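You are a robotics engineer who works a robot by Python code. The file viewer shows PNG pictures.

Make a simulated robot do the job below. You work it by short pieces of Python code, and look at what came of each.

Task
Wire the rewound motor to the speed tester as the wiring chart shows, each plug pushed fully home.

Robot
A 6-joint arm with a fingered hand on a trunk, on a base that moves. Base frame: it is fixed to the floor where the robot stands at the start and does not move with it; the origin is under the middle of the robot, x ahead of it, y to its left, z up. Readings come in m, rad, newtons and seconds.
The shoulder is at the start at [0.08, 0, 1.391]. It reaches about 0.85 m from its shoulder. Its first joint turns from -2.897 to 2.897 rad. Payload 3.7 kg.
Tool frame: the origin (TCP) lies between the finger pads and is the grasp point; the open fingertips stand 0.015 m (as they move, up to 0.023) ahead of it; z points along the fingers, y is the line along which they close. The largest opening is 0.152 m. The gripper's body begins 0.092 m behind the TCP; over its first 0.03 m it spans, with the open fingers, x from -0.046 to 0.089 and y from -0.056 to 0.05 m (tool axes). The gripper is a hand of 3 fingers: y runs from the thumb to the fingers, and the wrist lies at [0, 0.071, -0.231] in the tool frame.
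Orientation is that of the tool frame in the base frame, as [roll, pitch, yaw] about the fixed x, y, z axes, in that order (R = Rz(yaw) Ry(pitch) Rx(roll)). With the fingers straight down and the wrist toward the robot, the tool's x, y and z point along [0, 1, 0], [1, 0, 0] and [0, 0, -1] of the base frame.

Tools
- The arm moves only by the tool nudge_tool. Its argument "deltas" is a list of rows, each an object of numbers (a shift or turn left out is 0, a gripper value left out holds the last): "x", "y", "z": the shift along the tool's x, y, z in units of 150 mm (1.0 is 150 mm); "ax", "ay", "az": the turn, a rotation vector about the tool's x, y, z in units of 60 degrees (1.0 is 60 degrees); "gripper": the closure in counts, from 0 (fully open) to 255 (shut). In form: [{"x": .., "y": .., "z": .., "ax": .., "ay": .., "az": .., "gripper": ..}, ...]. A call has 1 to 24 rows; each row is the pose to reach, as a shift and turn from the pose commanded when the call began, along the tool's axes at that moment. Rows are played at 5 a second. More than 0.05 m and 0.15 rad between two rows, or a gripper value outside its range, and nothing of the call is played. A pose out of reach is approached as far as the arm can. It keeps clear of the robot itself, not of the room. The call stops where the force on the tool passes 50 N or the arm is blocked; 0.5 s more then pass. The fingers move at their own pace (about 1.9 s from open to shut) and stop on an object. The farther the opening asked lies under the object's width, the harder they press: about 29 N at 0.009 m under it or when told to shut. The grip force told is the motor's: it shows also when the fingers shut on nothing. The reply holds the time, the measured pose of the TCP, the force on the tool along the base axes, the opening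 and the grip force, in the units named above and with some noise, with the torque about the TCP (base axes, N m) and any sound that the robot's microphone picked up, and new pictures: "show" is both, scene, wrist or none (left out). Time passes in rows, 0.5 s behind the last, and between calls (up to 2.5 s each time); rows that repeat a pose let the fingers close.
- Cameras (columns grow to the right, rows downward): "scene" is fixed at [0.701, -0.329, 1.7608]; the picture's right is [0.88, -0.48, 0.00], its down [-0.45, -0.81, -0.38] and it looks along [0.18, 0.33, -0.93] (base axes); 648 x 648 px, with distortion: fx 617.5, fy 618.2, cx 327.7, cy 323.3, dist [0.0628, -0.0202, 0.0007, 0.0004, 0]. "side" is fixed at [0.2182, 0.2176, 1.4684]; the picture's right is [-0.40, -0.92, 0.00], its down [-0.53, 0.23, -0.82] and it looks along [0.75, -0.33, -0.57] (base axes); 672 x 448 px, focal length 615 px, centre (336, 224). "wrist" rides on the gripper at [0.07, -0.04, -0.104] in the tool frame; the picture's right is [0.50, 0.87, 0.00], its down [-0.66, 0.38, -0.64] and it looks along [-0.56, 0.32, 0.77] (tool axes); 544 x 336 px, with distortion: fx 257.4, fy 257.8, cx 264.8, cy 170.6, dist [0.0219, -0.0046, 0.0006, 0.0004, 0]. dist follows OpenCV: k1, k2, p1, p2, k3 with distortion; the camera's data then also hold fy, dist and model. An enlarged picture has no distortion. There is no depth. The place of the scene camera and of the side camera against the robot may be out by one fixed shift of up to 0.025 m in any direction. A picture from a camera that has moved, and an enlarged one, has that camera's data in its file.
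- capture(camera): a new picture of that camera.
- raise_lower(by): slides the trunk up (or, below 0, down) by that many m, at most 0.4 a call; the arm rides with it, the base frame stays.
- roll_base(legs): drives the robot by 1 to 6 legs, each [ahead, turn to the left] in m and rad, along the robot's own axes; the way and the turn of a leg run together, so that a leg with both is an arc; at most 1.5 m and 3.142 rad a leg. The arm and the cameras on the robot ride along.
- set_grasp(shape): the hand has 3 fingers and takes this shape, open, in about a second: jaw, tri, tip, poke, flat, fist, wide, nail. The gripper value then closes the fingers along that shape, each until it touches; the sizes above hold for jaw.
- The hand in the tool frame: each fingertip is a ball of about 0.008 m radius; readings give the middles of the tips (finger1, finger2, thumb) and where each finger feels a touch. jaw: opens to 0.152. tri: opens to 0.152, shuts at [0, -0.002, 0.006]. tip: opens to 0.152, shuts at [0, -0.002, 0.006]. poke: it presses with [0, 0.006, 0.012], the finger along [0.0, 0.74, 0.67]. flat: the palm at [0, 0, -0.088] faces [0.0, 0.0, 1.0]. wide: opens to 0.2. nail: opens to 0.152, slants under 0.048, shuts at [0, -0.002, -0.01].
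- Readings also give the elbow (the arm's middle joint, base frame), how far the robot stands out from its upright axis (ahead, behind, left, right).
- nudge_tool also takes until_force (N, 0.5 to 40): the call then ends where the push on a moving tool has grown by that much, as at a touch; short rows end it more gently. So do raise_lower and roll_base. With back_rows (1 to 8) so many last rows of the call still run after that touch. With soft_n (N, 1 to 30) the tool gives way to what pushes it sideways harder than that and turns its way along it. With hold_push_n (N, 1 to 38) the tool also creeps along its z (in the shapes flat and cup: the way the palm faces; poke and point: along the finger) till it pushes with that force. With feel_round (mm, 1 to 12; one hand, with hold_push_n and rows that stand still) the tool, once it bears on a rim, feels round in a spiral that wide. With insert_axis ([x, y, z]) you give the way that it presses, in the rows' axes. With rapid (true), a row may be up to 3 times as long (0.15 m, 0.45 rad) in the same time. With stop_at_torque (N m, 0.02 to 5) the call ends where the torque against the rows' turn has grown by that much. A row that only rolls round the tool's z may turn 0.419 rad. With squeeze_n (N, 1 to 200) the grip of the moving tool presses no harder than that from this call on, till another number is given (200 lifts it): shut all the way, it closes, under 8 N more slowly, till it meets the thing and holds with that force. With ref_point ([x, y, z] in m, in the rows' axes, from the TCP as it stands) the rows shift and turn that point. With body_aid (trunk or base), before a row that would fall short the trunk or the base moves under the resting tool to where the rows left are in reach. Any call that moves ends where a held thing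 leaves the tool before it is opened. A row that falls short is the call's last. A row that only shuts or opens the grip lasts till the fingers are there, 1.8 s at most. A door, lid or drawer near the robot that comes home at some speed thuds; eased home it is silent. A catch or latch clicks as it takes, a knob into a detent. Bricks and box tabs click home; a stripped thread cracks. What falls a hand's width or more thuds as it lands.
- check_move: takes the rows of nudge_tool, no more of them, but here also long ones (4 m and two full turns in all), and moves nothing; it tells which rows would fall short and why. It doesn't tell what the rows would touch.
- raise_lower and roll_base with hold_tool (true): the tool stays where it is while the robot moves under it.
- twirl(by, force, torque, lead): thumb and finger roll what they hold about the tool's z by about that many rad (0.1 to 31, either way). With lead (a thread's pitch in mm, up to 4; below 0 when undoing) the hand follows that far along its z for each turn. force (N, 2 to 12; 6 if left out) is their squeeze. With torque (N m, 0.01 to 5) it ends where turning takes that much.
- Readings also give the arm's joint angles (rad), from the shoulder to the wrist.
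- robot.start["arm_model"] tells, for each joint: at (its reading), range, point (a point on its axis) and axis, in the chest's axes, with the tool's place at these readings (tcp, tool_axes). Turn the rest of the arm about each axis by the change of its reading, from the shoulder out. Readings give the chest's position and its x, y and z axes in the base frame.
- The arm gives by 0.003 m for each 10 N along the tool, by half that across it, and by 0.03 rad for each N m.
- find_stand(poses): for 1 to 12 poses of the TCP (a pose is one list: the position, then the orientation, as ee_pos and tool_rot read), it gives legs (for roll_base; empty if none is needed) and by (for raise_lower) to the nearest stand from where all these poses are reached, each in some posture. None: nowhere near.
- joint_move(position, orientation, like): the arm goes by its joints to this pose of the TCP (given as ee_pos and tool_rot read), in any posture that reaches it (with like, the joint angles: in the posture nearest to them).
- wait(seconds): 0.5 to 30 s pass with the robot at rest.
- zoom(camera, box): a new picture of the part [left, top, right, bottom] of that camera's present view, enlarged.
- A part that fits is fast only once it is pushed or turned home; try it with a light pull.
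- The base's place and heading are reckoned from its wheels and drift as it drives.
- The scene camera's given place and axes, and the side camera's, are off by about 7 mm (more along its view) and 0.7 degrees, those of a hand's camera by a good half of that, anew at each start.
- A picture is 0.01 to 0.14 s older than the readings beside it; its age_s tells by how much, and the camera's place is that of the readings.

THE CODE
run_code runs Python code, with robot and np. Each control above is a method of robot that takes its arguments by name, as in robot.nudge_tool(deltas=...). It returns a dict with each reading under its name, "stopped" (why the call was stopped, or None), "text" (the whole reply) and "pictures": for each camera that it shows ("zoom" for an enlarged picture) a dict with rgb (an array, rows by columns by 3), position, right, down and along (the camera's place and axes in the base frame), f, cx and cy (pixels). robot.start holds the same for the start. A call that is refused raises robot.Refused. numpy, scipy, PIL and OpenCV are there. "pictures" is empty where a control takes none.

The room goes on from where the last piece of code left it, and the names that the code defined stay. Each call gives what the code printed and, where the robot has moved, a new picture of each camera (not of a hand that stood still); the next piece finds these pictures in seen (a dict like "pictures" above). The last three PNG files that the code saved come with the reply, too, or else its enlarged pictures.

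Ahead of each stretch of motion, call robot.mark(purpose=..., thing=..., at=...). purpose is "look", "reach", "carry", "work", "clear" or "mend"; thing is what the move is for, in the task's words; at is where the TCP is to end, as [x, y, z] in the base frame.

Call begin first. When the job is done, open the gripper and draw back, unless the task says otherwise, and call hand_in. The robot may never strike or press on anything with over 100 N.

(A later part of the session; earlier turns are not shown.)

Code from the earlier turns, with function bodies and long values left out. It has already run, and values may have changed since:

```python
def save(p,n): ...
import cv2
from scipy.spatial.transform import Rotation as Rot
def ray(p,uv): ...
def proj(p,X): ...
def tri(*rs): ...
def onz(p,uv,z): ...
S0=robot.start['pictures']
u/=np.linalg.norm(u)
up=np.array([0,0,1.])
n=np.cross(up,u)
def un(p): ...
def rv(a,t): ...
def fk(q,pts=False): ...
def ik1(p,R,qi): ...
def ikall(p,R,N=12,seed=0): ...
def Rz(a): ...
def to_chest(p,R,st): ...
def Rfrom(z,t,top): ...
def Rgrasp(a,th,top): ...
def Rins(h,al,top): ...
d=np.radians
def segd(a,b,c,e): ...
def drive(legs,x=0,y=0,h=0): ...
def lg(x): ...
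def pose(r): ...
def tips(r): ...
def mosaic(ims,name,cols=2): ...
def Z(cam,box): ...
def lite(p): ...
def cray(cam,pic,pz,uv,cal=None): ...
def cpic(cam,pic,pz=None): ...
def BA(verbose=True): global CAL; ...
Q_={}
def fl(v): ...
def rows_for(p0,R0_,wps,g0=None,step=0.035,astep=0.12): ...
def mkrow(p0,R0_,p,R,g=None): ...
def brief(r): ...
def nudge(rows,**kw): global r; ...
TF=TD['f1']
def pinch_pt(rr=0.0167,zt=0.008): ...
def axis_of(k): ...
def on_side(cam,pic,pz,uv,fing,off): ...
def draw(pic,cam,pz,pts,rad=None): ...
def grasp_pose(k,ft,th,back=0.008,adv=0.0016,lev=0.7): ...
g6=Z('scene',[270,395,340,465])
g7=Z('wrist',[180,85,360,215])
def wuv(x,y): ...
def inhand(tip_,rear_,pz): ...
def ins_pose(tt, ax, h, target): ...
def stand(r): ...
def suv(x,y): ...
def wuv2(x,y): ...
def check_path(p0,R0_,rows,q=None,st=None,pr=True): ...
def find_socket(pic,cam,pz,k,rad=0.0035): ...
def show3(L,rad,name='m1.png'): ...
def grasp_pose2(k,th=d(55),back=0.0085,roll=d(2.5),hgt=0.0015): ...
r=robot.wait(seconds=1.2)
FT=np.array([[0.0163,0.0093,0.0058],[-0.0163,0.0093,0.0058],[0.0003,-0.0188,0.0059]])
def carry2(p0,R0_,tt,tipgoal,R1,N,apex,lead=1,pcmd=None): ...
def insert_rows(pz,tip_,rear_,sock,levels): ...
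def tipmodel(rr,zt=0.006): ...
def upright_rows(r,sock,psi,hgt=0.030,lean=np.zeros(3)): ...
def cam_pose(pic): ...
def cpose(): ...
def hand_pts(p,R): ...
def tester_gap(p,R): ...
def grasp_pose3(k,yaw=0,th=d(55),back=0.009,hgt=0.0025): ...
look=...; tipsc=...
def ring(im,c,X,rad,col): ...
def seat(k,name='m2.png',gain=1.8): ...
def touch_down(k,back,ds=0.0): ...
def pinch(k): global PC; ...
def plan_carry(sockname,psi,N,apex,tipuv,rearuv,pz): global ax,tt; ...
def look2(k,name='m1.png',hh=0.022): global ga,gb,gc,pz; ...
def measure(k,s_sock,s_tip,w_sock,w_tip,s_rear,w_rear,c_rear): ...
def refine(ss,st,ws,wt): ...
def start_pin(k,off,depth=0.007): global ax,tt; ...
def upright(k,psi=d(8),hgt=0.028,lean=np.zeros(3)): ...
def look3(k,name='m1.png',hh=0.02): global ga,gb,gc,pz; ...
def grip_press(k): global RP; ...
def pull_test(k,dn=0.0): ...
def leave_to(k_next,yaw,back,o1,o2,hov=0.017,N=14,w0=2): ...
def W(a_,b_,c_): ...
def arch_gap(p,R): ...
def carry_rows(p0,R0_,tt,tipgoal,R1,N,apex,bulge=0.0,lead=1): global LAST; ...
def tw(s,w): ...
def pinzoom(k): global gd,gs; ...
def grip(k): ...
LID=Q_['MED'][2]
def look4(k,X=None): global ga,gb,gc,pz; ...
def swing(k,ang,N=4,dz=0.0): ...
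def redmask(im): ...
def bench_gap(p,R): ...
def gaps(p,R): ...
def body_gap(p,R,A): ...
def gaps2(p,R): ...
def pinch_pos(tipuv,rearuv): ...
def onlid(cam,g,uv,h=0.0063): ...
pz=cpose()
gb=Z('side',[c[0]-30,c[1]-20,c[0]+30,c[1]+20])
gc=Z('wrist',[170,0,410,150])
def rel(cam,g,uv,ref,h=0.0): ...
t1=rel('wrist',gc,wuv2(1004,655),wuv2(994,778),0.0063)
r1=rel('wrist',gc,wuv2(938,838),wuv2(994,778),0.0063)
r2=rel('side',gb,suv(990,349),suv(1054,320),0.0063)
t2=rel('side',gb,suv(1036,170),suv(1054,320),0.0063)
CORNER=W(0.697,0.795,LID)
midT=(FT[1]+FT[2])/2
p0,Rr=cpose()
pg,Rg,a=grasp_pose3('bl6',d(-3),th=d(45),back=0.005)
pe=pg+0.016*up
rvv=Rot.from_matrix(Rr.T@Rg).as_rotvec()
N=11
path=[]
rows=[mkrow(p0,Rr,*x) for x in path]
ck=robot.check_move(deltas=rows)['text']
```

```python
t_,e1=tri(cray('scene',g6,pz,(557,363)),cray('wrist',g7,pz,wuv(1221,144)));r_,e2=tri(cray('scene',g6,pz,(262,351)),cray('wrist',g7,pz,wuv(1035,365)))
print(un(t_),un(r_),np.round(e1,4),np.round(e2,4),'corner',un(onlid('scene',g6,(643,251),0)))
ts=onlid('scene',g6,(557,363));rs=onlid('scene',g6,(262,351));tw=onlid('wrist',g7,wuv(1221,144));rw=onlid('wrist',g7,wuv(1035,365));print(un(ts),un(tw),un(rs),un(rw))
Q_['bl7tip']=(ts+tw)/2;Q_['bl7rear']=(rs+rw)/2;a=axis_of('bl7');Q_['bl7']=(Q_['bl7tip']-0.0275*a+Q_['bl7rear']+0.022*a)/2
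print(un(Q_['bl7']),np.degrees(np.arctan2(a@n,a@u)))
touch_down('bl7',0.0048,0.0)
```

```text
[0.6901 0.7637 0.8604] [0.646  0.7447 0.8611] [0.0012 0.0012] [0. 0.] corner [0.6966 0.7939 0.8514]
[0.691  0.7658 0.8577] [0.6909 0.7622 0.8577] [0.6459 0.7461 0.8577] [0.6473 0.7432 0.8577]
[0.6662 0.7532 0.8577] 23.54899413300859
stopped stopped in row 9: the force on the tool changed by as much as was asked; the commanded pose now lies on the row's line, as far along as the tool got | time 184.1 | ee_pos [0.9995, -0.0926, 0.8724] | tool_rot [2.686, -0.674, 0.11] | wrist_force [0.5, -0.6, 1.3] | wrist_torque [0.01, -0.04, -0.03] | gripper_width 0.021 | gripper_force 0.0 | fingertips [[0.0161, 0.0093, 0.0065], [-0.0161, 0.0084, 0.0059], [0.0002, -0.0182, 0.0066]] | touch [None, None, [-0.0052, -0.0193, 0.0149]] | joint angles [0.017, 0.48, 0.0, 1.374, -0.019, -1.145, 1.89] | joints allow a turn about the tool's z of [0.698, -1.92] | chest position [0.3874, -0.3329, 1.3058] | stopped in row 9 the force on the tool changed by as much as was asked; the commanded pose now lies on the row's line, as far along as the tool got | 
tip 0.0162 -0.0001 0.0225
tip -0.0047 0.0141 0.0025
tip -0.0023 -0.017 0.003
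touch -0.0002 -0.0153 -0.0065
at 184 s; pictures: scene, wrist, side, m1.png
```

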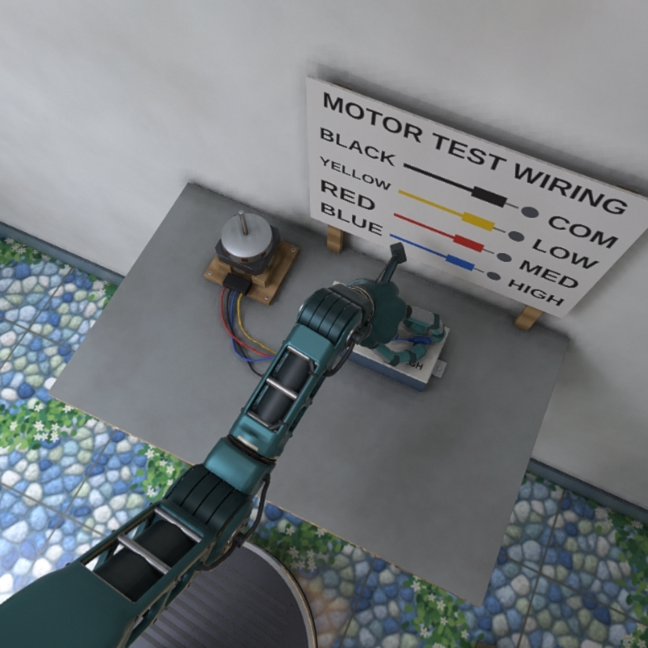

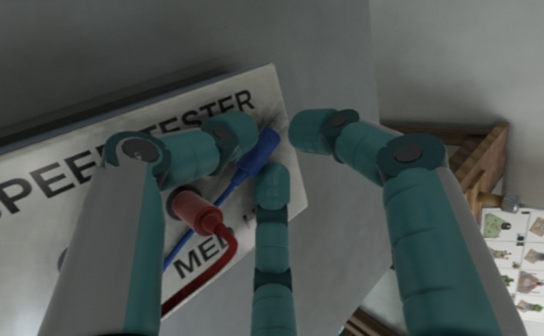

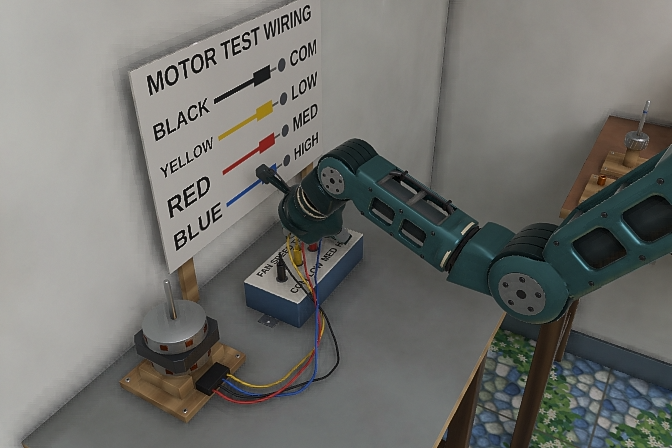

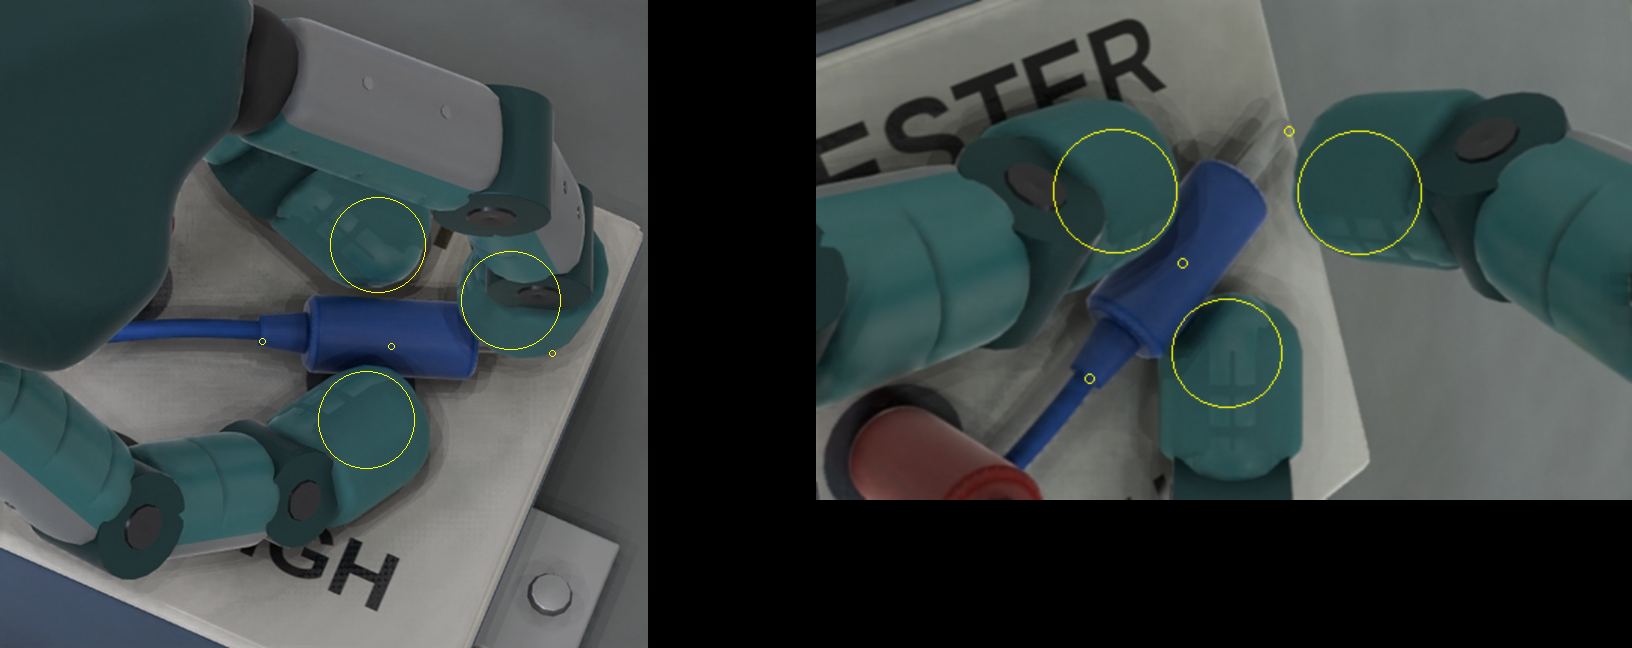

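```python
p0,Rr=cpose();a=axis_of('bl7');T_=tipsc(r,(p0,Rr));mid=(T_[1]+T_[2])/2
Qr=Rot.from_rotvec(d(1.5)*a).as_matrix();R1=Qr@Rr;pb=mid+Qr@(p0-mid)-0.0007*a
rows=[mkrow(p0,Rr,pb-dz*up,R1,g) for dz,g in [(0.0035,220),(0.005,226),(0.006,232),(0.0065,238),(0.0065,238)]]
nudge(rows,squeeze_n=7);p0=pb-0.0065*up
nudge([mkrow(p0,R1,p0+dz*up,R1) for dz in(0,0.0005,0.001)],squeeze_n=3.2); PC=(p0+0.001*up,R1); look('bl7')
```

```text
stopped None | time 185.8 | ee_pos [0.9988, -0.0926, 0.8702] | tool_rot [2.706, -0.69, 0.101] | wrist_force [0.1, -0.1, 8.4] | wrist_torque [0.0, 0.0, 0.01] | gripper_width 0.0151 | gripper_force 7.5 | fingertips [[0.006, 0.002, 0.001], [-0.0131, 0.0071, 0.004], [-0.0001, -0.0129, 0.0049]] | touch [[0.0014, 0.0043, 0.0106], [-0.013, 0.003, 0.0057], [-0.0039, -0.0108, 0.01]] | joint angles [0.019, 0.464, 0.0, 1.382, -0.009, -1.117, 1.888] | joints allow a turn about the tool's z of [0.698, -1.92] | chest position [0.3869, -0.3326, 1.3042] | 
stopped None | time 186.8 | ee_pos [0.9988, -0.0927, 0.8704] | tool_rot [2.705, -0.687, 0.098] | wrist_force [0.7, 1.7, 5.9] | wrist_torque [-0.01, 0.02, -0.02] | gripper_width 0.0152 | gripper_force 3.5 | fingertips [[0.009, 0.005, 0.0047], [-0.0119, 0.0063, 0.0056], [-0.0001, -0.0129, 0.0049]] | touch [None, [-0.0128, 0.0029, 0.0072], [-0.0039, -0.0112, 0.0098]] | joint angles [0.019, 0.466, 0.0, 1.384, -0.01, -1.121, 1.89] | joints allow a turn about the tool's z of [0.698, -1.92] | chest position [0.3872, -0.3324, 1.3041] | 
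tip 0.008 0.0007 0.0165
tip -0.004 0.0113 0.003
tip -0.0032 -0.0111 0.0047
touch -0.0045 0.0087 0.0002
touch -0.0015 -0.0079 -0.0006
at 187 s; pictures: scene, wrist, side, m1.png
```

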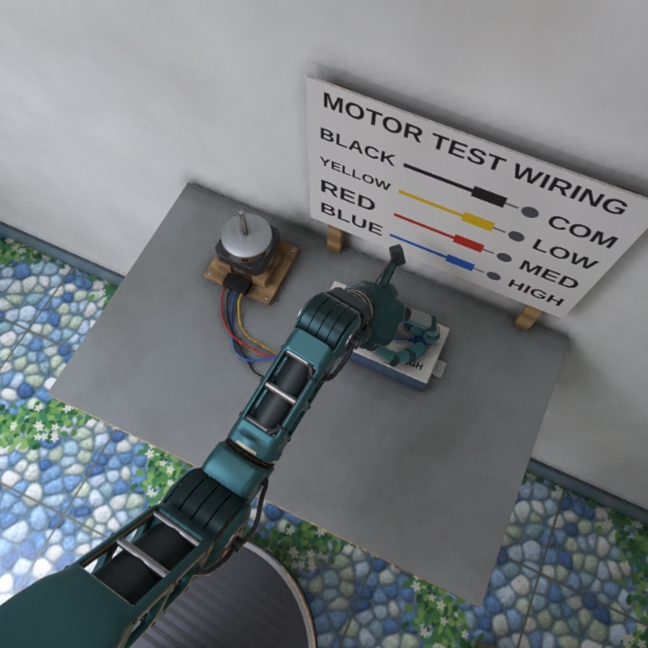

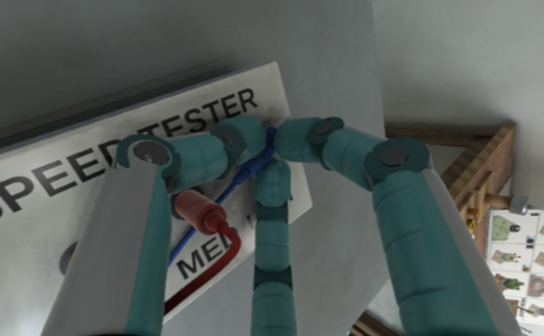

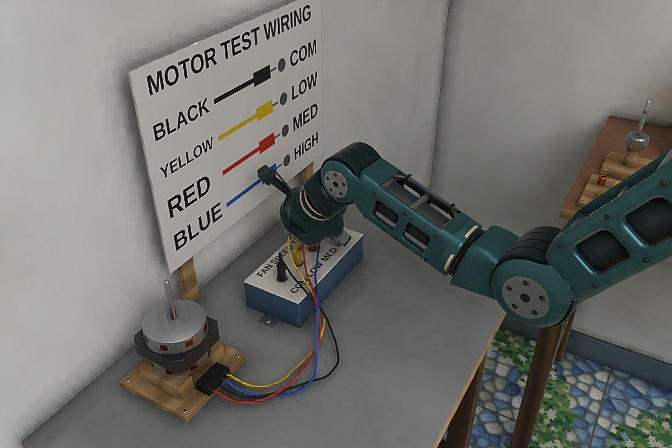

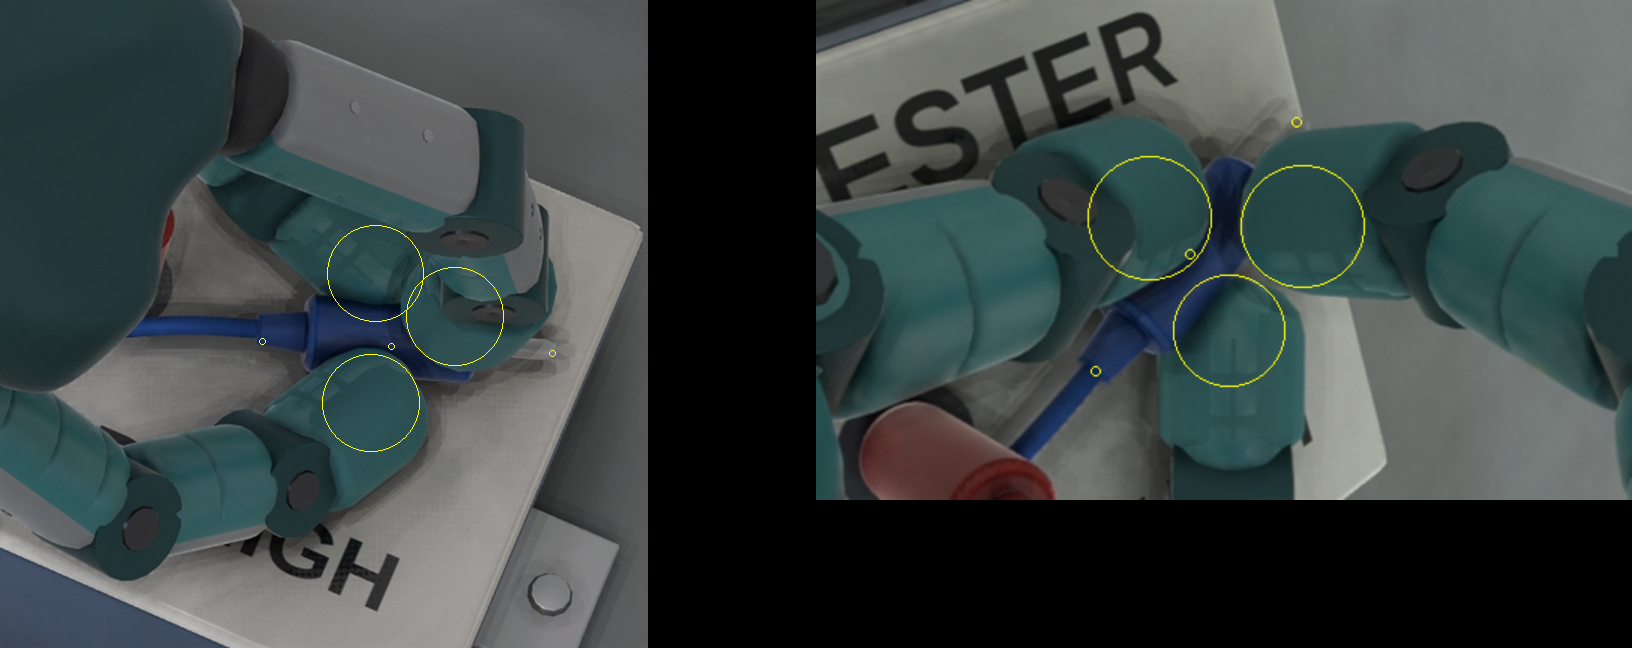

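```python
ts=onlid('scene',g6,(553,351));rs=onlid('scene',g6,(260,328));a=(ts-rs)/np.linalg.norm(ts-rs);hd=np.arctan2(a@n,a@u)
T_=tipsc(r,pz);mid=(T_[1]+T_[2])/2;stn=rs+a*((mid-rs)@a);print('heading',np.degrees(hd),'station',un(stn),'from rear',(mid-rs)@a,'mid',un(mid))
a45=Rz(d(45))@u;goal=CORNER-0.0045*a45+0.0063*up;dy=d(45)-hd
p0,Rr=PC;path=[]
for s,dz in [(0,0.005),(0.08,0.009),(0.32,0.0095),(0.62,0.0095),(0.88,0.009),(1,0.007),(1,0.003)]:
    Qr=Rz(dy*s);path.append((stn+(goal-stn)*s+Qr@(p0-stn)+dz*up,Qr@Rr))
rows=[mkrow(p0,Rr,p,R) for p,R in path]
print([gaps2(p,R) for p,R in path]);mx=check_path(p0,Rr,rows);ck=robot.check_move(deltas=rows)['text'];print(ck)
def look5(X,name='m1.png'):
    global g6,g7,pz
    pz=cpose();c=proj(cpic('scene',S0['scene']),X)
    g6=Z('scene',[c[0]-28,c[1]-28,c[0]+28,c[1]+28]);g7=Z('wrist',[180,85,360,215])
    T_=tipsc(r,pz);pts=T_+[CORNER];rad=[0.008]*3+[0]
    mosaic([draw(g6,'scene',pz,pts,rad),cv2.resize(draw(g7,'wrist',pz,pts,rad),None,fx=1.5,fy=1.5)],name)
    s_=np.cross(a45,up)
    for t in T_: v=t-CORNER;print('tip',round(v@a45,4),round(v@s_,4),round(v[2]-0.0063,4))
    for t in r.get('touch',[]) or []:
        if t: v=pz[0]+pz[1]@np.array(t)-CORNER;print('touch',round(v@a45,4),round(v@s_,4),round(v[2]-0.0063,4))
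if mx<0.837 and 'every row is in reach' in ck and min(gaps2(p,R)[0] for p,R in path)>2:
    robot.mark(purpose='mend',thing='blue plug',at=fl(path[-1][0]))
    nudge(rows);PC=path[-1];look5(CORNER)
```

```text
heading 21.25757381776864 station [0.6623 0.7533 0.8577] from rear 0.0182901770722863 mid [0.663  0.7517 0.8616]
[[7, 2, -1], [11, 4, 3], [15, 5, 7], [13, 4, 16], [11, 7, 25], [11, 8, 29], [8, 6, 28]]
0 [0.664  0.7529 0.871 ] [ 0.02  0.47  0.    1.39 -0.01 -1.13  1.89] 0.0 cam [0.5861 0.8086 0.9949]
3 [0.6836 0.7772 0.8755] [ 0.14  0.5   0.    1.35  0.26 -1.16  1.5 ] 0.0 cam [0.5941 0.8113 0.9994]
6 [0.6955 0.7921 0.869 ] [ 0.2   0.55  0.    1.24  0.41 -1.18  1.26] 0.0 cam [0.6018 0.8117 0.9929]
max cam n 0.812
every row is in reach
fingertips at the last pose, as now bent (base frame): [[1.059, -0.097, 0.873], [1.046, -0.107, 0.859], [1.049, -0.084, 0.86]]
stopped None | time 188.8 | ee_pos [1.0493, -0.0953, 0.8703] | tool_rot [2.714, -0.683, 0.516] | wrist_force [-0.6, -0.2, 0.6] | wrist_torque [0.01, -0.01, -0.01] | gripper_width 0.0154 | gripper_force 3.2 | fingertips [[0.009, 0.005, 0.0047], [-0.0132, 0.0069, 0.005], [0.0005, -0.0137, 0.0058]] | touch [None, [-0.0098, 0.0006, 0.0055], [-0.0041, -0.0085, 0.0052]] | joint angles [0.206, 0.545, 0.0, 1.251, 0.415, -1.197, 1.253] | joints allow a turn about the tool's z of [1.222, -4.538] | chest position [0.3886, -0.3327, 1.3046] | 
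tip 0.0063 0.0029 0.0155
tip -0.0063 0.0152 0.0019
tip -0.0048 -0.0094 0.0033
touch -0.0061 0.0081 0.0017
touch -0.0061 -0.0026 0.0025
at 189 s; pictures: scene, wrist, side, m1.png
```

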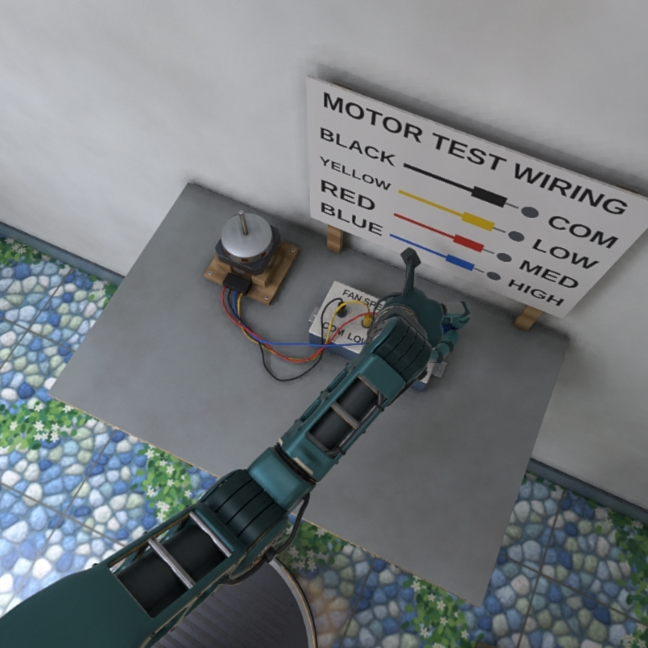

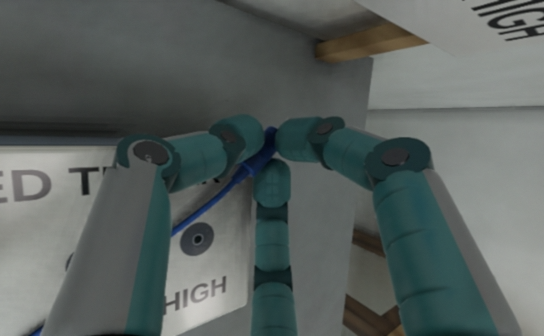

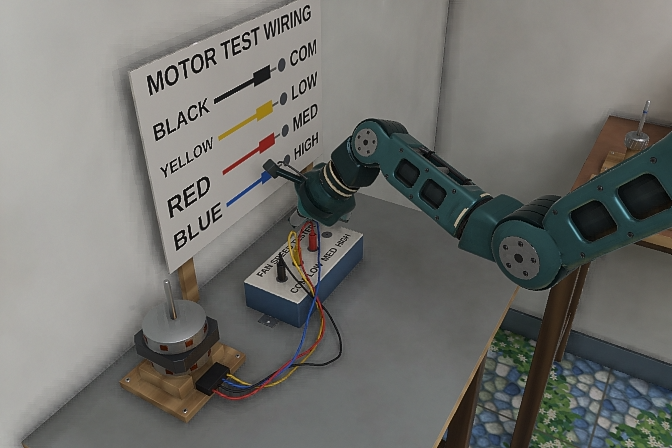

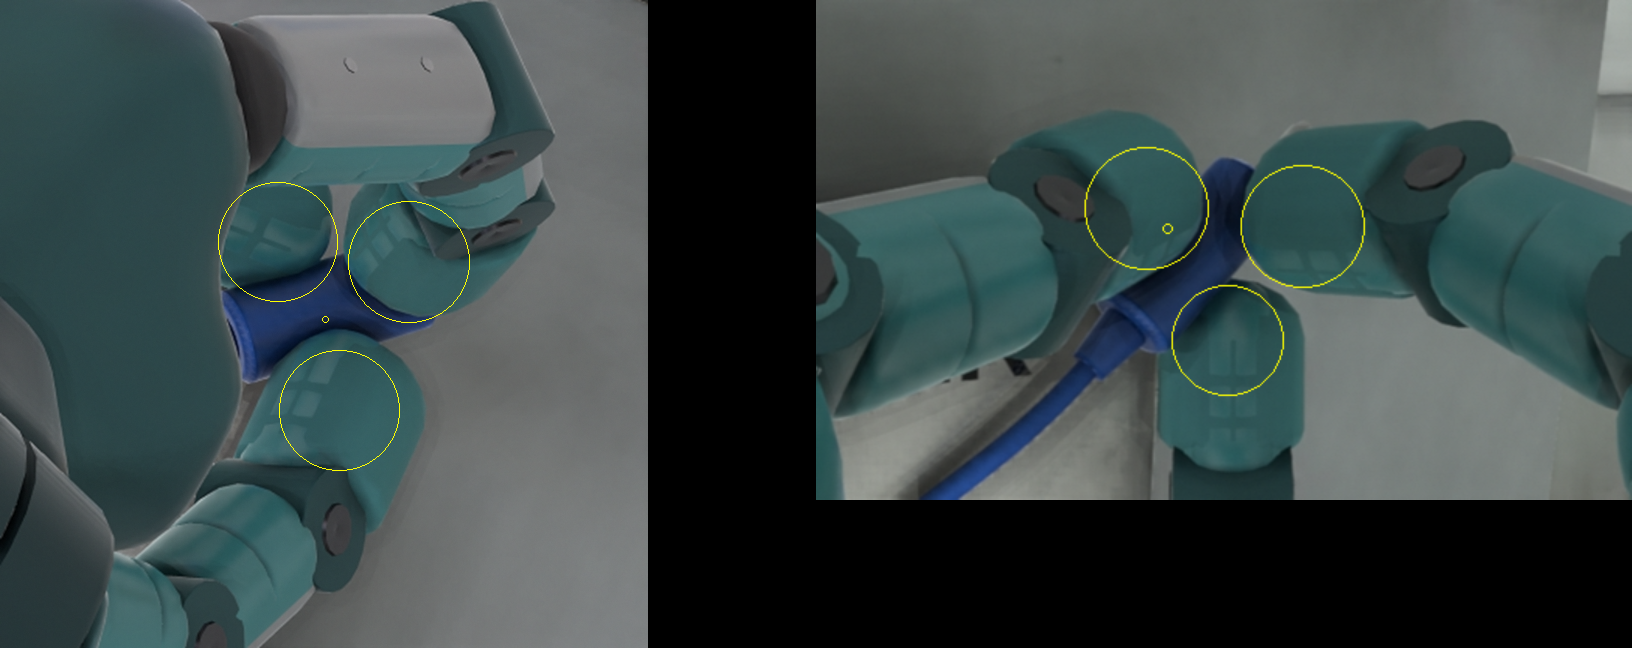

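```python
p0,Rr=PC
rows=[mkrow(p0,Rr,p0-dz*up-0.08*dz*n,Rr) for dz in (0.002,0.004,0.006,0.0075,0.0085)]
robot.mark(purpose='mend',thing='blue plug',at=fl(p0-0.006*up))
old7=g7
nudge(rows,until_force=8);PC=(p0-0.0085*up-0.0007*n,Rr);look5(CORNER)
mosaic([cv2.resize(old7['rgb'],None,fx=1.5,fy=1.5),cv2.resize(g7['rgb'],None,fx=1.5,fy=1.5)],'m2.png')
```

```text
stopped None | time 190.1 | ee_pos [1.05, -0.0952, 0.8656] | tool_rot [2.71, -0.686, 0.516] | wrist_force [-0.1, 0.2, 9.6] | wrist_torque [-0.02, 0.04, -0.02] | gripper_width 0.0154 | gripper_force 3.3 | fingertips [[0.0096, 0.0062, 0.0044], [-0.013, 0.0081, 0.0045], [0.0002, -0.0144, 0.0054]] | touch [[0.0062, 0.004, 0.0099], [-0.011, 0.0025, 0.0055], [-0.004, -0.0088, 0.0051]] | joint angles [0.206, 0.545, 0.0, 1.227, 0.419, -1.171, 1.241] | joints allow a turn about the tool's z of [1.047, -4.538] | chest position [0.3866, -0.3322, 1.3058] | 
tip 0.0076 0.0027 0.0114
tip -0.0053 0.0153 -0.0023
tip -0.0047 -0.0108 -0.0019
touch 0.0087 0.0023 0.0047
touch -0.0054 0.0094 -0.0036
touch -0.0055 -0.0039 -0.0025
at 190 s; pictures: scene, wrist, side, m1.png, m2.png
```

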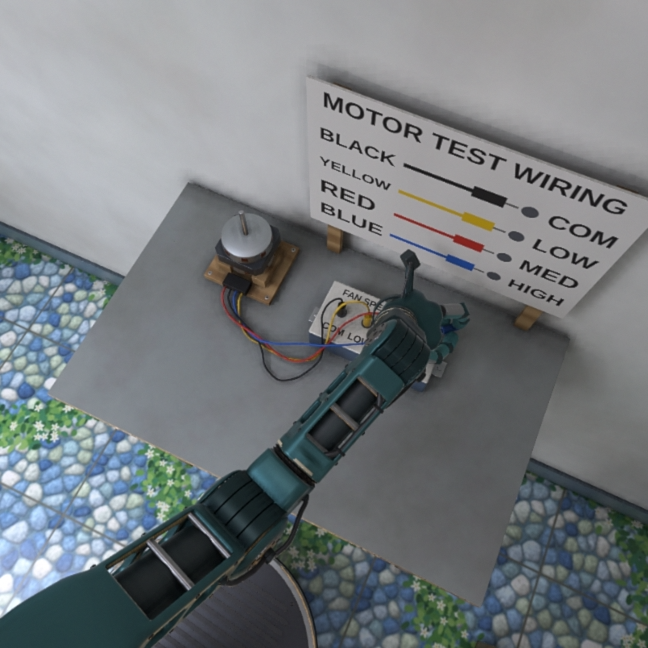

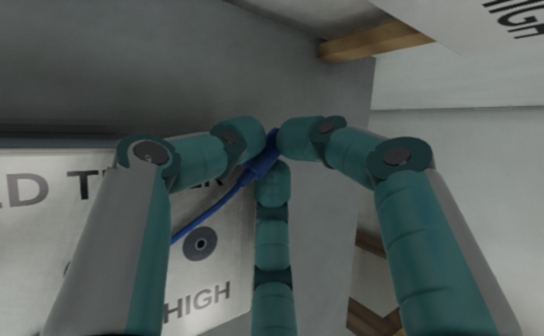

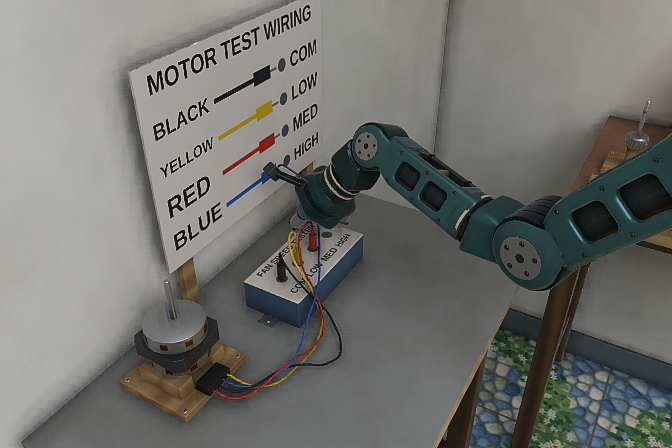

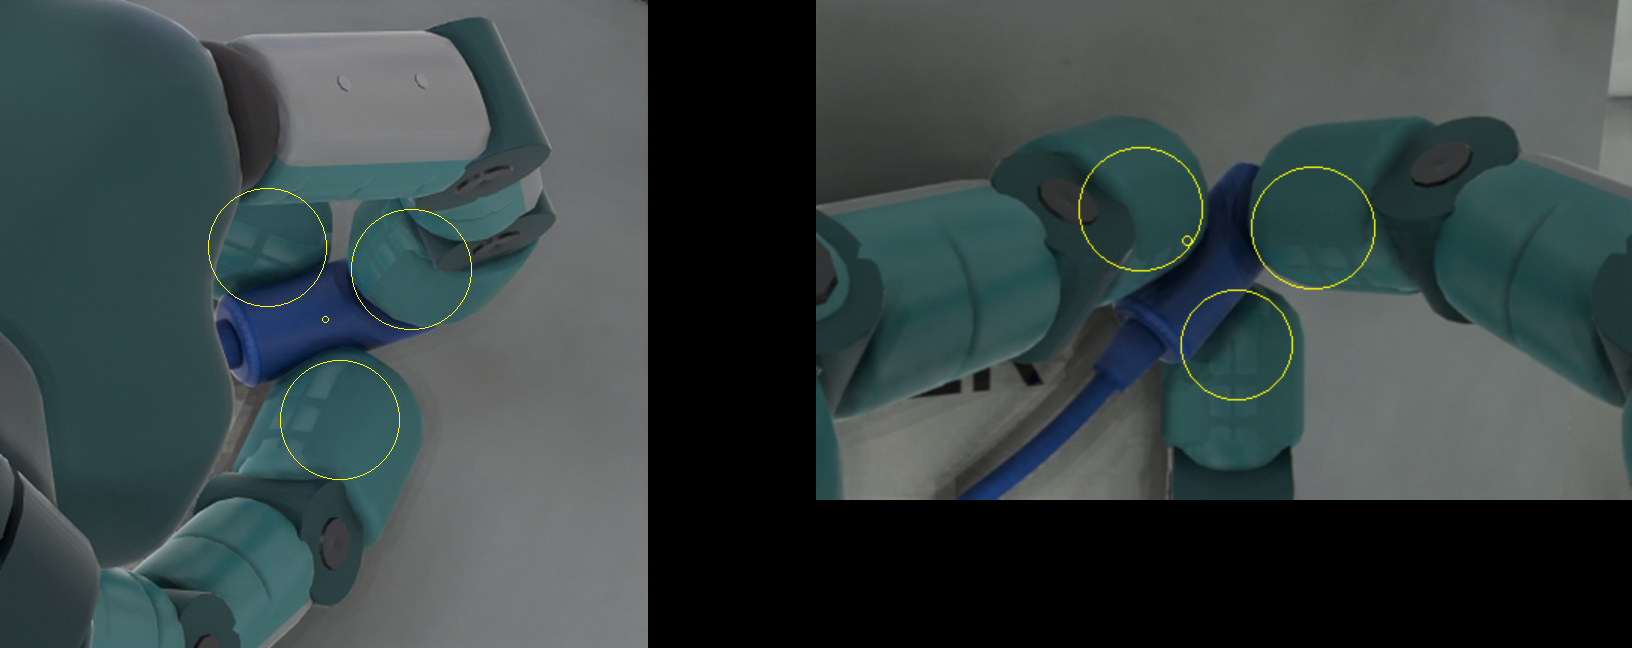

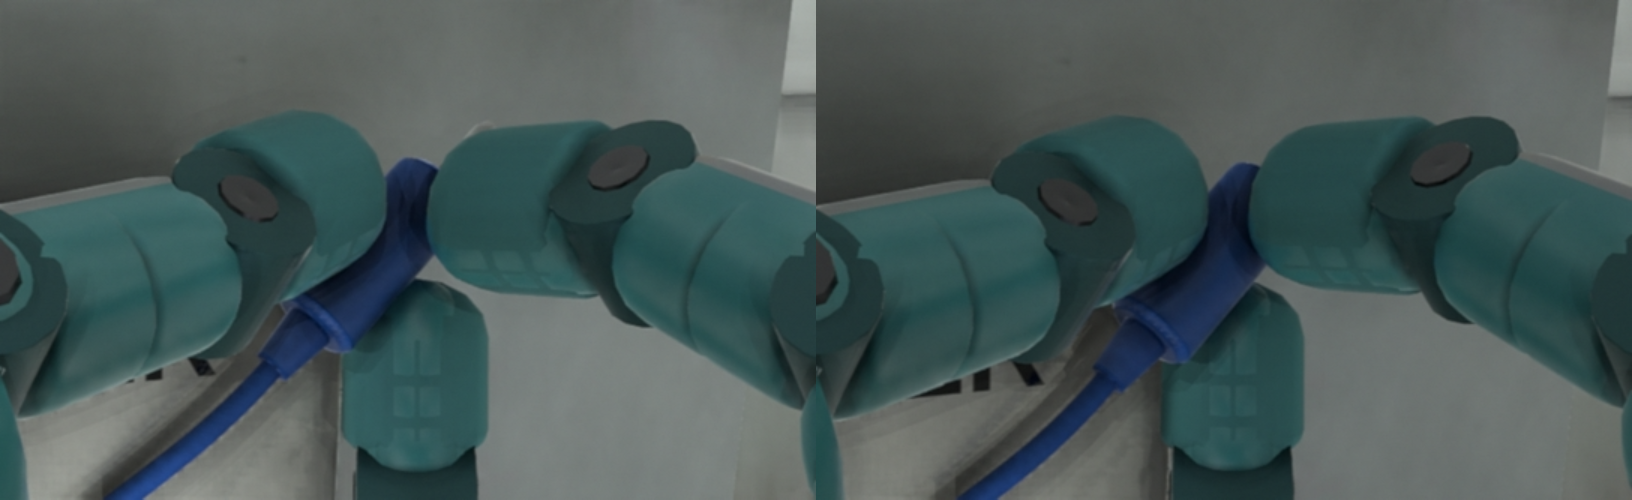

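```python
p0,Rr=PC
rows=[mkrow(p0,Rr,p0-dz*up,Rr) for dz in (0.0012,0.002,0.002,0.002,-0.001,-0.004)]
nudge(rows);PC=(p0+0.004*up,Rr);old8=g7;look5(CORNER)
mosaic([cv2.resize(old8['rgb'],None,fx=1.5,fy=1.5),cv2.resize(g7['rgb'],None,fx=1.5,fy=1.5)],'m2.png')
```

```text
stopped None | time 191.6 | ee_pos [1.0499, -0.0953, 0.8661] | tool_rot [2.712, -0.681, 0.515] | wrist_force [-0.5, -0.5, 3.1] | wrist_torque [0.0, -0.03, 0.03] | gripper_width 0.015 | gripper_force 2.8 | fingertips [[0.0096, 0.0062, 0.0044], [-0.013, 0.0081, 0.0045], [0.0005, -0.0143, 0.0063]] | touch [[0.0061, 0.0037, 0.0113], [-0.0105, 0.0017, 0.006], [-0.004, -0.0092, 0.0064]] | joint angles [0.206, 0.545, 0.0, 1.236, 0.417, -1.18, 1.246] | joints allow a turn about the tool's z of [1.047, -4.538] | chest position [0.3881, -0.3331, 1.3059] | 
tip 0.0065 0.0029 0.0123
tip -0.0065 0.0154 -0.0014
tip -0.005 -0.0108 -0.0014
touch 0.0084 0.0021 0.0044
touch -0.0062 0.0085 -0.003
touch -0.0058 -0.0041 -0.0027
at 192 s; pictures: scene, wrist, side, m1.png, m2.png
```

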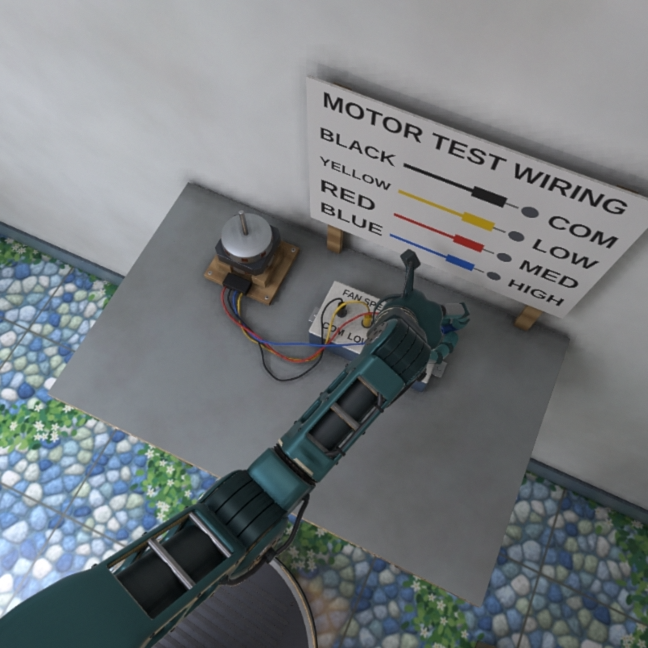

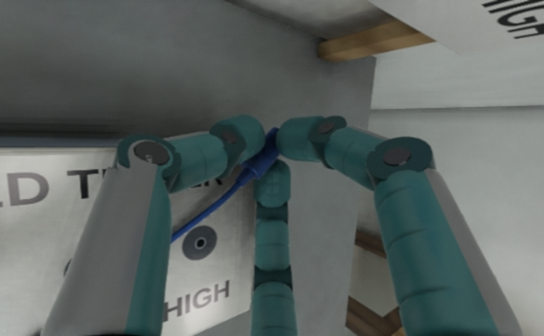

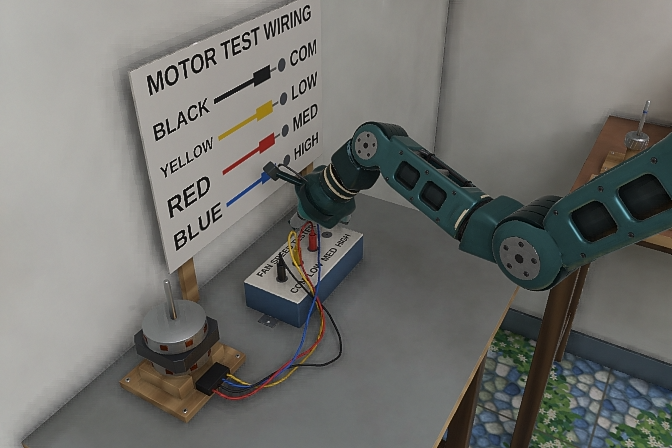

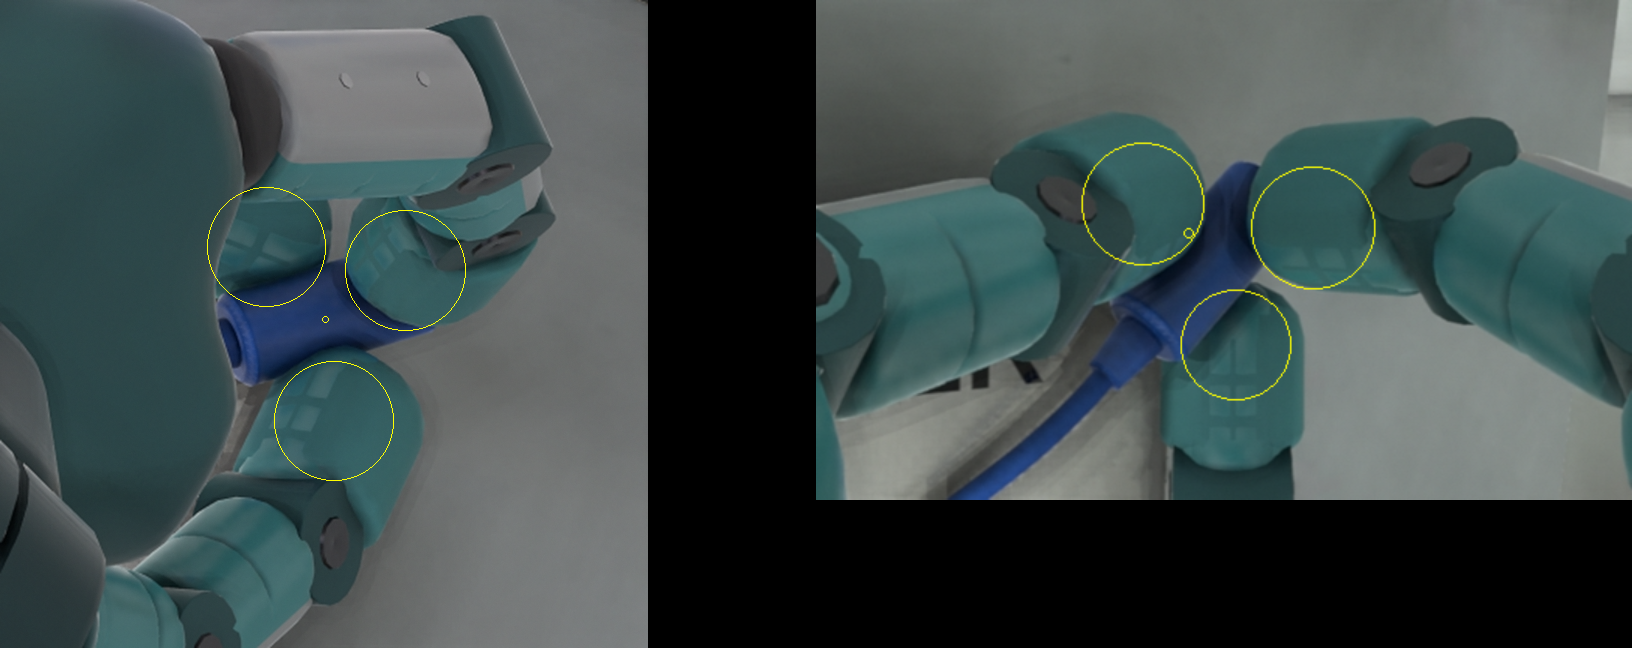

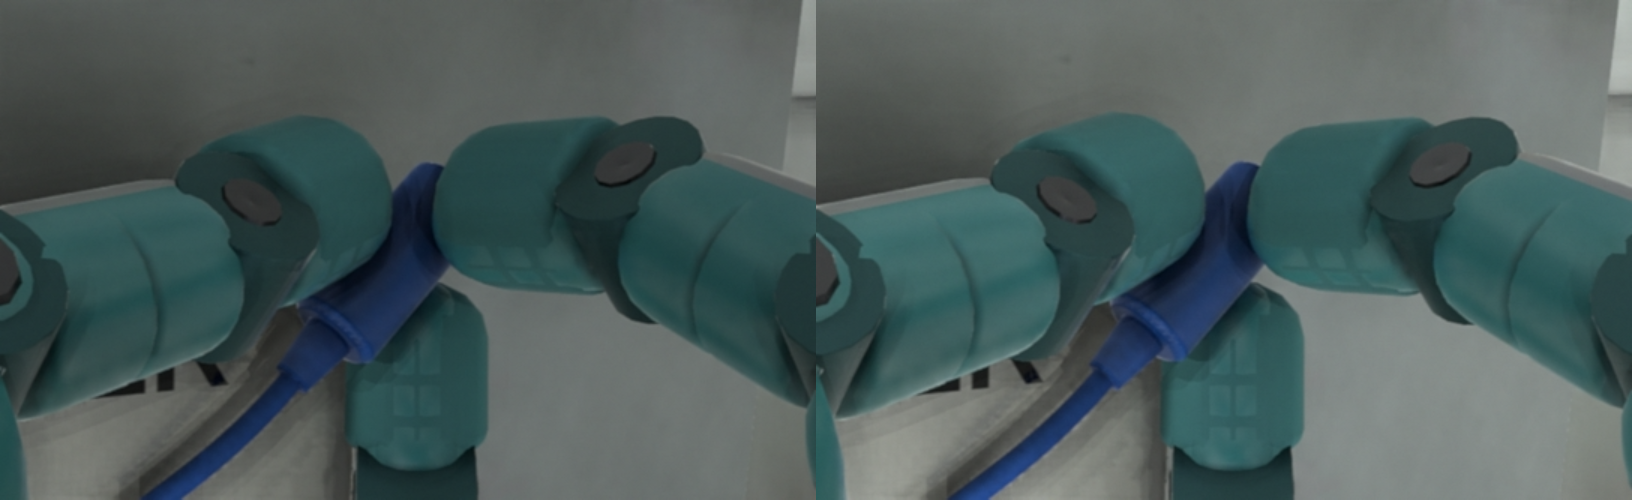

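```python
def wpx(v):
    c=proj(cpic('wrist',g7,pz),pz[0]+pz[1]@v);return np.round([816+1.5*c[0],1.5*c[1]])
def spx(v): return np.round(proj(cpic('scene',g6),pz[0]+pz[1]@v))
ax=np.sin(d(42))*TF+np.cos(d(42))*np.array([0,0,1.]);tt=np.array([-0.006,-0.003,0.005])+0.0315*ax
for L in (0,0.014,0.042,0.0497): print(L,wpx(tt-L*ax),spx(tt-L*ax))
goal=Q_['HIGH']+0.010*up;pi_,Ri=ins_pose(tt,ax,Rz(-d(27))@u,goal)
pl=pz[0]+0.008*up;t0=pl+pz[1]@tt;rvv=Rot.from_matrix(pz[1].T@Ri).as_rotvec();N=15
pin=tt-0.0315*ax;m0=pl+pz[1]@pin;m1=pi_+Ri@pin
c1=m0+W(0.002,-0.022,0.022);c2=m1+W(0.014,0.0,0.016)
path=[(pz[0]+0.002*up,pz[1]),(pl,pz[1])]
for i in range(1,N+1):
    s=i/N;X=(1-s)**3*m0+3*s*(1-s)**2*c1+3*s*s*(1-s)*c2+s**3*m1
    w=min(1,i/(N-0.5));R=pz[1]@Rot.from_rotvec(rvv*w).as_matrix();path.append((X-R@pin,R))
rows=[mkrow(PC[0],PC[1],p,R) for p,R in path]
print('rot/row',np.linalg.norm(rvv)/(N-0.5));print('tip',[un(p+R@tt).round(3) for p,R in path]);print('rear',[un(p+R@(tt-0.05*ax)).round(3) for p,R in path])
print([round(float(tester_gap(p,R)),3) for p,R in path],[gaps2(p,R)[:2] for p,R in path])
mx=check_path(PC[0],PC[1],rows);ck=robot.check_move(deltas=rows)['text'];print(ck);print(un(PC[0]-pz[0]))
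```

```text
0 [1318.  127.] [511. 265.]
0.014 [1265.  191.] [417. 295.]
0.042 [1147.  335.] [229. 355.]
0.0497 [1112.  379.] [177. 371.]
rot/row 0.12928074445509125
tip [array([0.717, 0.812, 0.857]), array([0.717, 0.812, 0.863]), array([0.718, 0.806, 0.865]), array([0.718, 0.8  , 0.866]), array([0.718, 0.794, 0.867]), array([0.716, 0.788, 0.868]), array([0.714, 0.782, 0.869]), array([0.711, 0.777, 0.87 ]), array([0.707, 0.772, 0.87 ]), array([0.703, 0.767, 0.87 ]), array([0.698, 0.763, 0.87 ]), array([0.693, 0.759, 0.87 ]), array([0.687, 0.755, 0.869]), array([0.681, 0.752, 0.868]), array([0.675, 0.75 , 0.866]), array([0.669, 0.748, 0.864]), array([0.664, 0.748, 0.861])]
rear [array([0.682, 0.776, 0.86 ]), array([0.682, 0.776, 0.866]), array([0.681, 0.773, 0.872]), array([0.68 , 0.769, 0.878]), array([0.679, 0.766, 0.884]), array([0.678, 0.763, 0.889]), array([0.677, 0.761, 0.895]), array([0.676, 0.758, 0.9  ]), array([0.674, 0.756, 0.904]), array([0.673, 0.754, 0.908]), array([0.672, 0.752, 0.911]), array([0.671, 0.751, 0.914]), array([0.669, 0.75 , 0.915]), array([0.668, 0.749, 0.916]), array([0.667, 0.748, 0.915]), array([0.666, 0.748, 0.914]), array([0.664, 0.748, 0.911])]
[-0.004, 0.001, 0.004, 0.007, 0.01, 0.014, 0.018, 0.021, 0.024, 0.027, 0.029, 0.028, 0.025, 0.023, 0.02, 0.016, 0.013] [[5, 3], [9, 7], [19, 18], [27, 27], [35, 35], [41, 42], [46, 48], [50, 52], [49, 55], [47, 53], [44, 50], [41, 47], [38, 44], [34, 40], [31, 36], [27, 33], [24, 30]]
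0 [0.6953 0.7902 0.8671] [ 0.2   0.54  0.    1.24  0.42 -1.18  1.25] 0.0 cam [0.6015 0.8099 0.9909]
3 [0.6969 0.7816 0.8814] [ 0.25  0.59  0.    1.26  0.51 -1.28  1.45] 0.0 cam [0.6357 0.8171 1.021 ]
6 [0.6959 0.7694 0.8919] [ 0.33  0.66  0.    1.21  0.67 -1.33  1.74] 0.0 cam [0.691  0.8201 1.0399]
9 [0.6912 0.7586 0.8986] [ 0.4   0.7   0.    1.13  0.83 -1.32  2.  ] 0.0 cam [0.7441 0.8129 1.0356]
12 [0.6839 0.7501 0.9001] [ 0.47  0.72  0.    1.03  0.98 -1.26  2.23] 0.0 cam [0.7875 0.7959 1.0082]
15 [0.6749 0.745  0.8949] [ 0.52  0.7   0.    0.92  1.13 -1.16  2.42] 0.0 cam [0.8146 0.7712 0.9607]
16 [0.6719 0.7445 0.8918] [ 0.53  0.7   0.    0.9   1.15 -1.14  2.45] 0.0 cam [0.8157 0.7665 0.9496]
max cam n 0.82
every row is in reach
fingertips at the last pose, as now bent (base frame): [[0.997, -0.11, 0.881], [0.982, -0.098, 0.893], [1.007, -0.093, 0.892]]
[ 0.0002  0.0012 -0.0005]
at 192 s; pictures: scene, wrist, side
```

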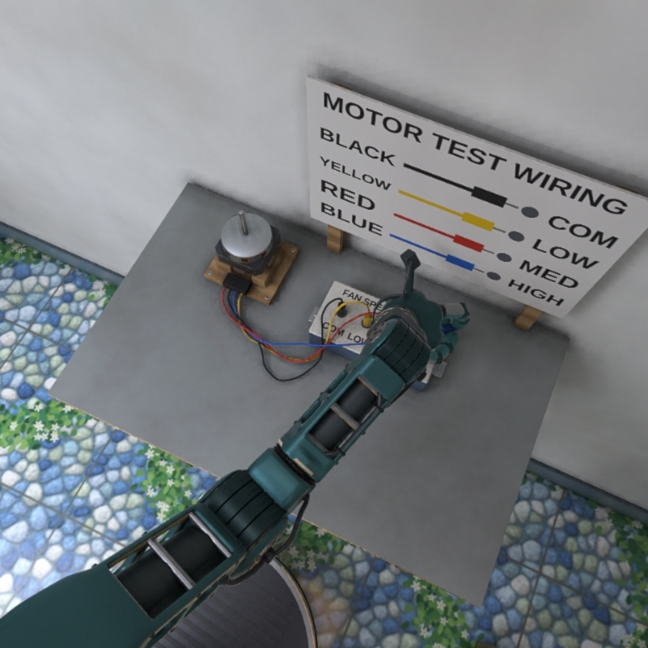

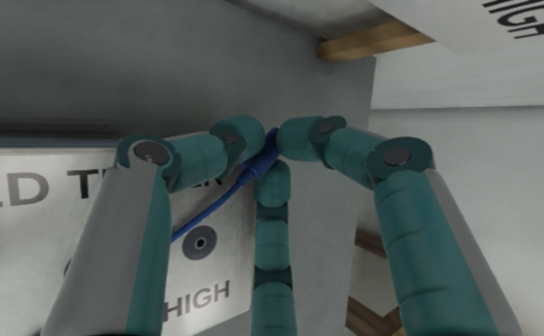

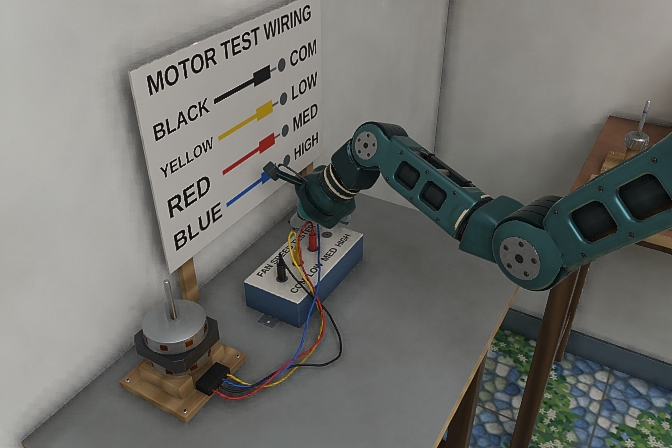

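```python
c1=m0+W(-0.004,-0.022,0.022);c2=m1+W(0.010,0.0,0.014)
path=[(pz[0]+0.003*up,pz[1]),(pl,pz[1])]
for i in range(1,N+1):
    s=i/N;X=(1-s)**3*m0+3*s*(1-s)**2*c1+3*s*s*(1-s)*c2+s**3*m1
    w=min(1,i/(N-0.5));R=pz[1]@Rot.from_rotvec(rvv*w).as_matrix();path.append((X-R@pin,R))
rows=[mkrow(PC[0],PC[1],p,R) for p,R in path]
assert 'every row is in reach' in robot.check_move(deltas=rows)['text']
robot.mark(purpose='carry',thing='blue plug to HIGH',at=fl(pi_))
nudge(rows);look2('HIGH');pinzoom('HIGH')
```

```text
stopped None | time 195.4 | ee_pos [0.9966, -0.1052, 0.8917] | tool_rot [-2.736, 0.622, -0.758] | wrist_force [0.0, 0.4, 0.0] | wrist_torque [-0.01, -0.01, -0.01] | gripper_width 0.015 | gripper_force 2.7 | fingertips [[0.0096, 0.0062, 0.0044], [-0.0129, 0.0076, 0.0068], [0.0005, -0.0143, 0.0063]] | touch [[0.0068, 0.0045, 0.0107], [-0.01, 0.0018, 0.0059], [-0.0027, -0.0081, 0.0064]] | joint angles [0.529, 0.703, 0.0, 0.902, 1.141, -1.145, 2.464] | joints allow a turn about the tool's z of [0.349, -0.524] | chest position [0.3882, -0.3321, 1.3043] |
at 195 s; pictures: scene, wrist, side, m1.png, m2.png
```

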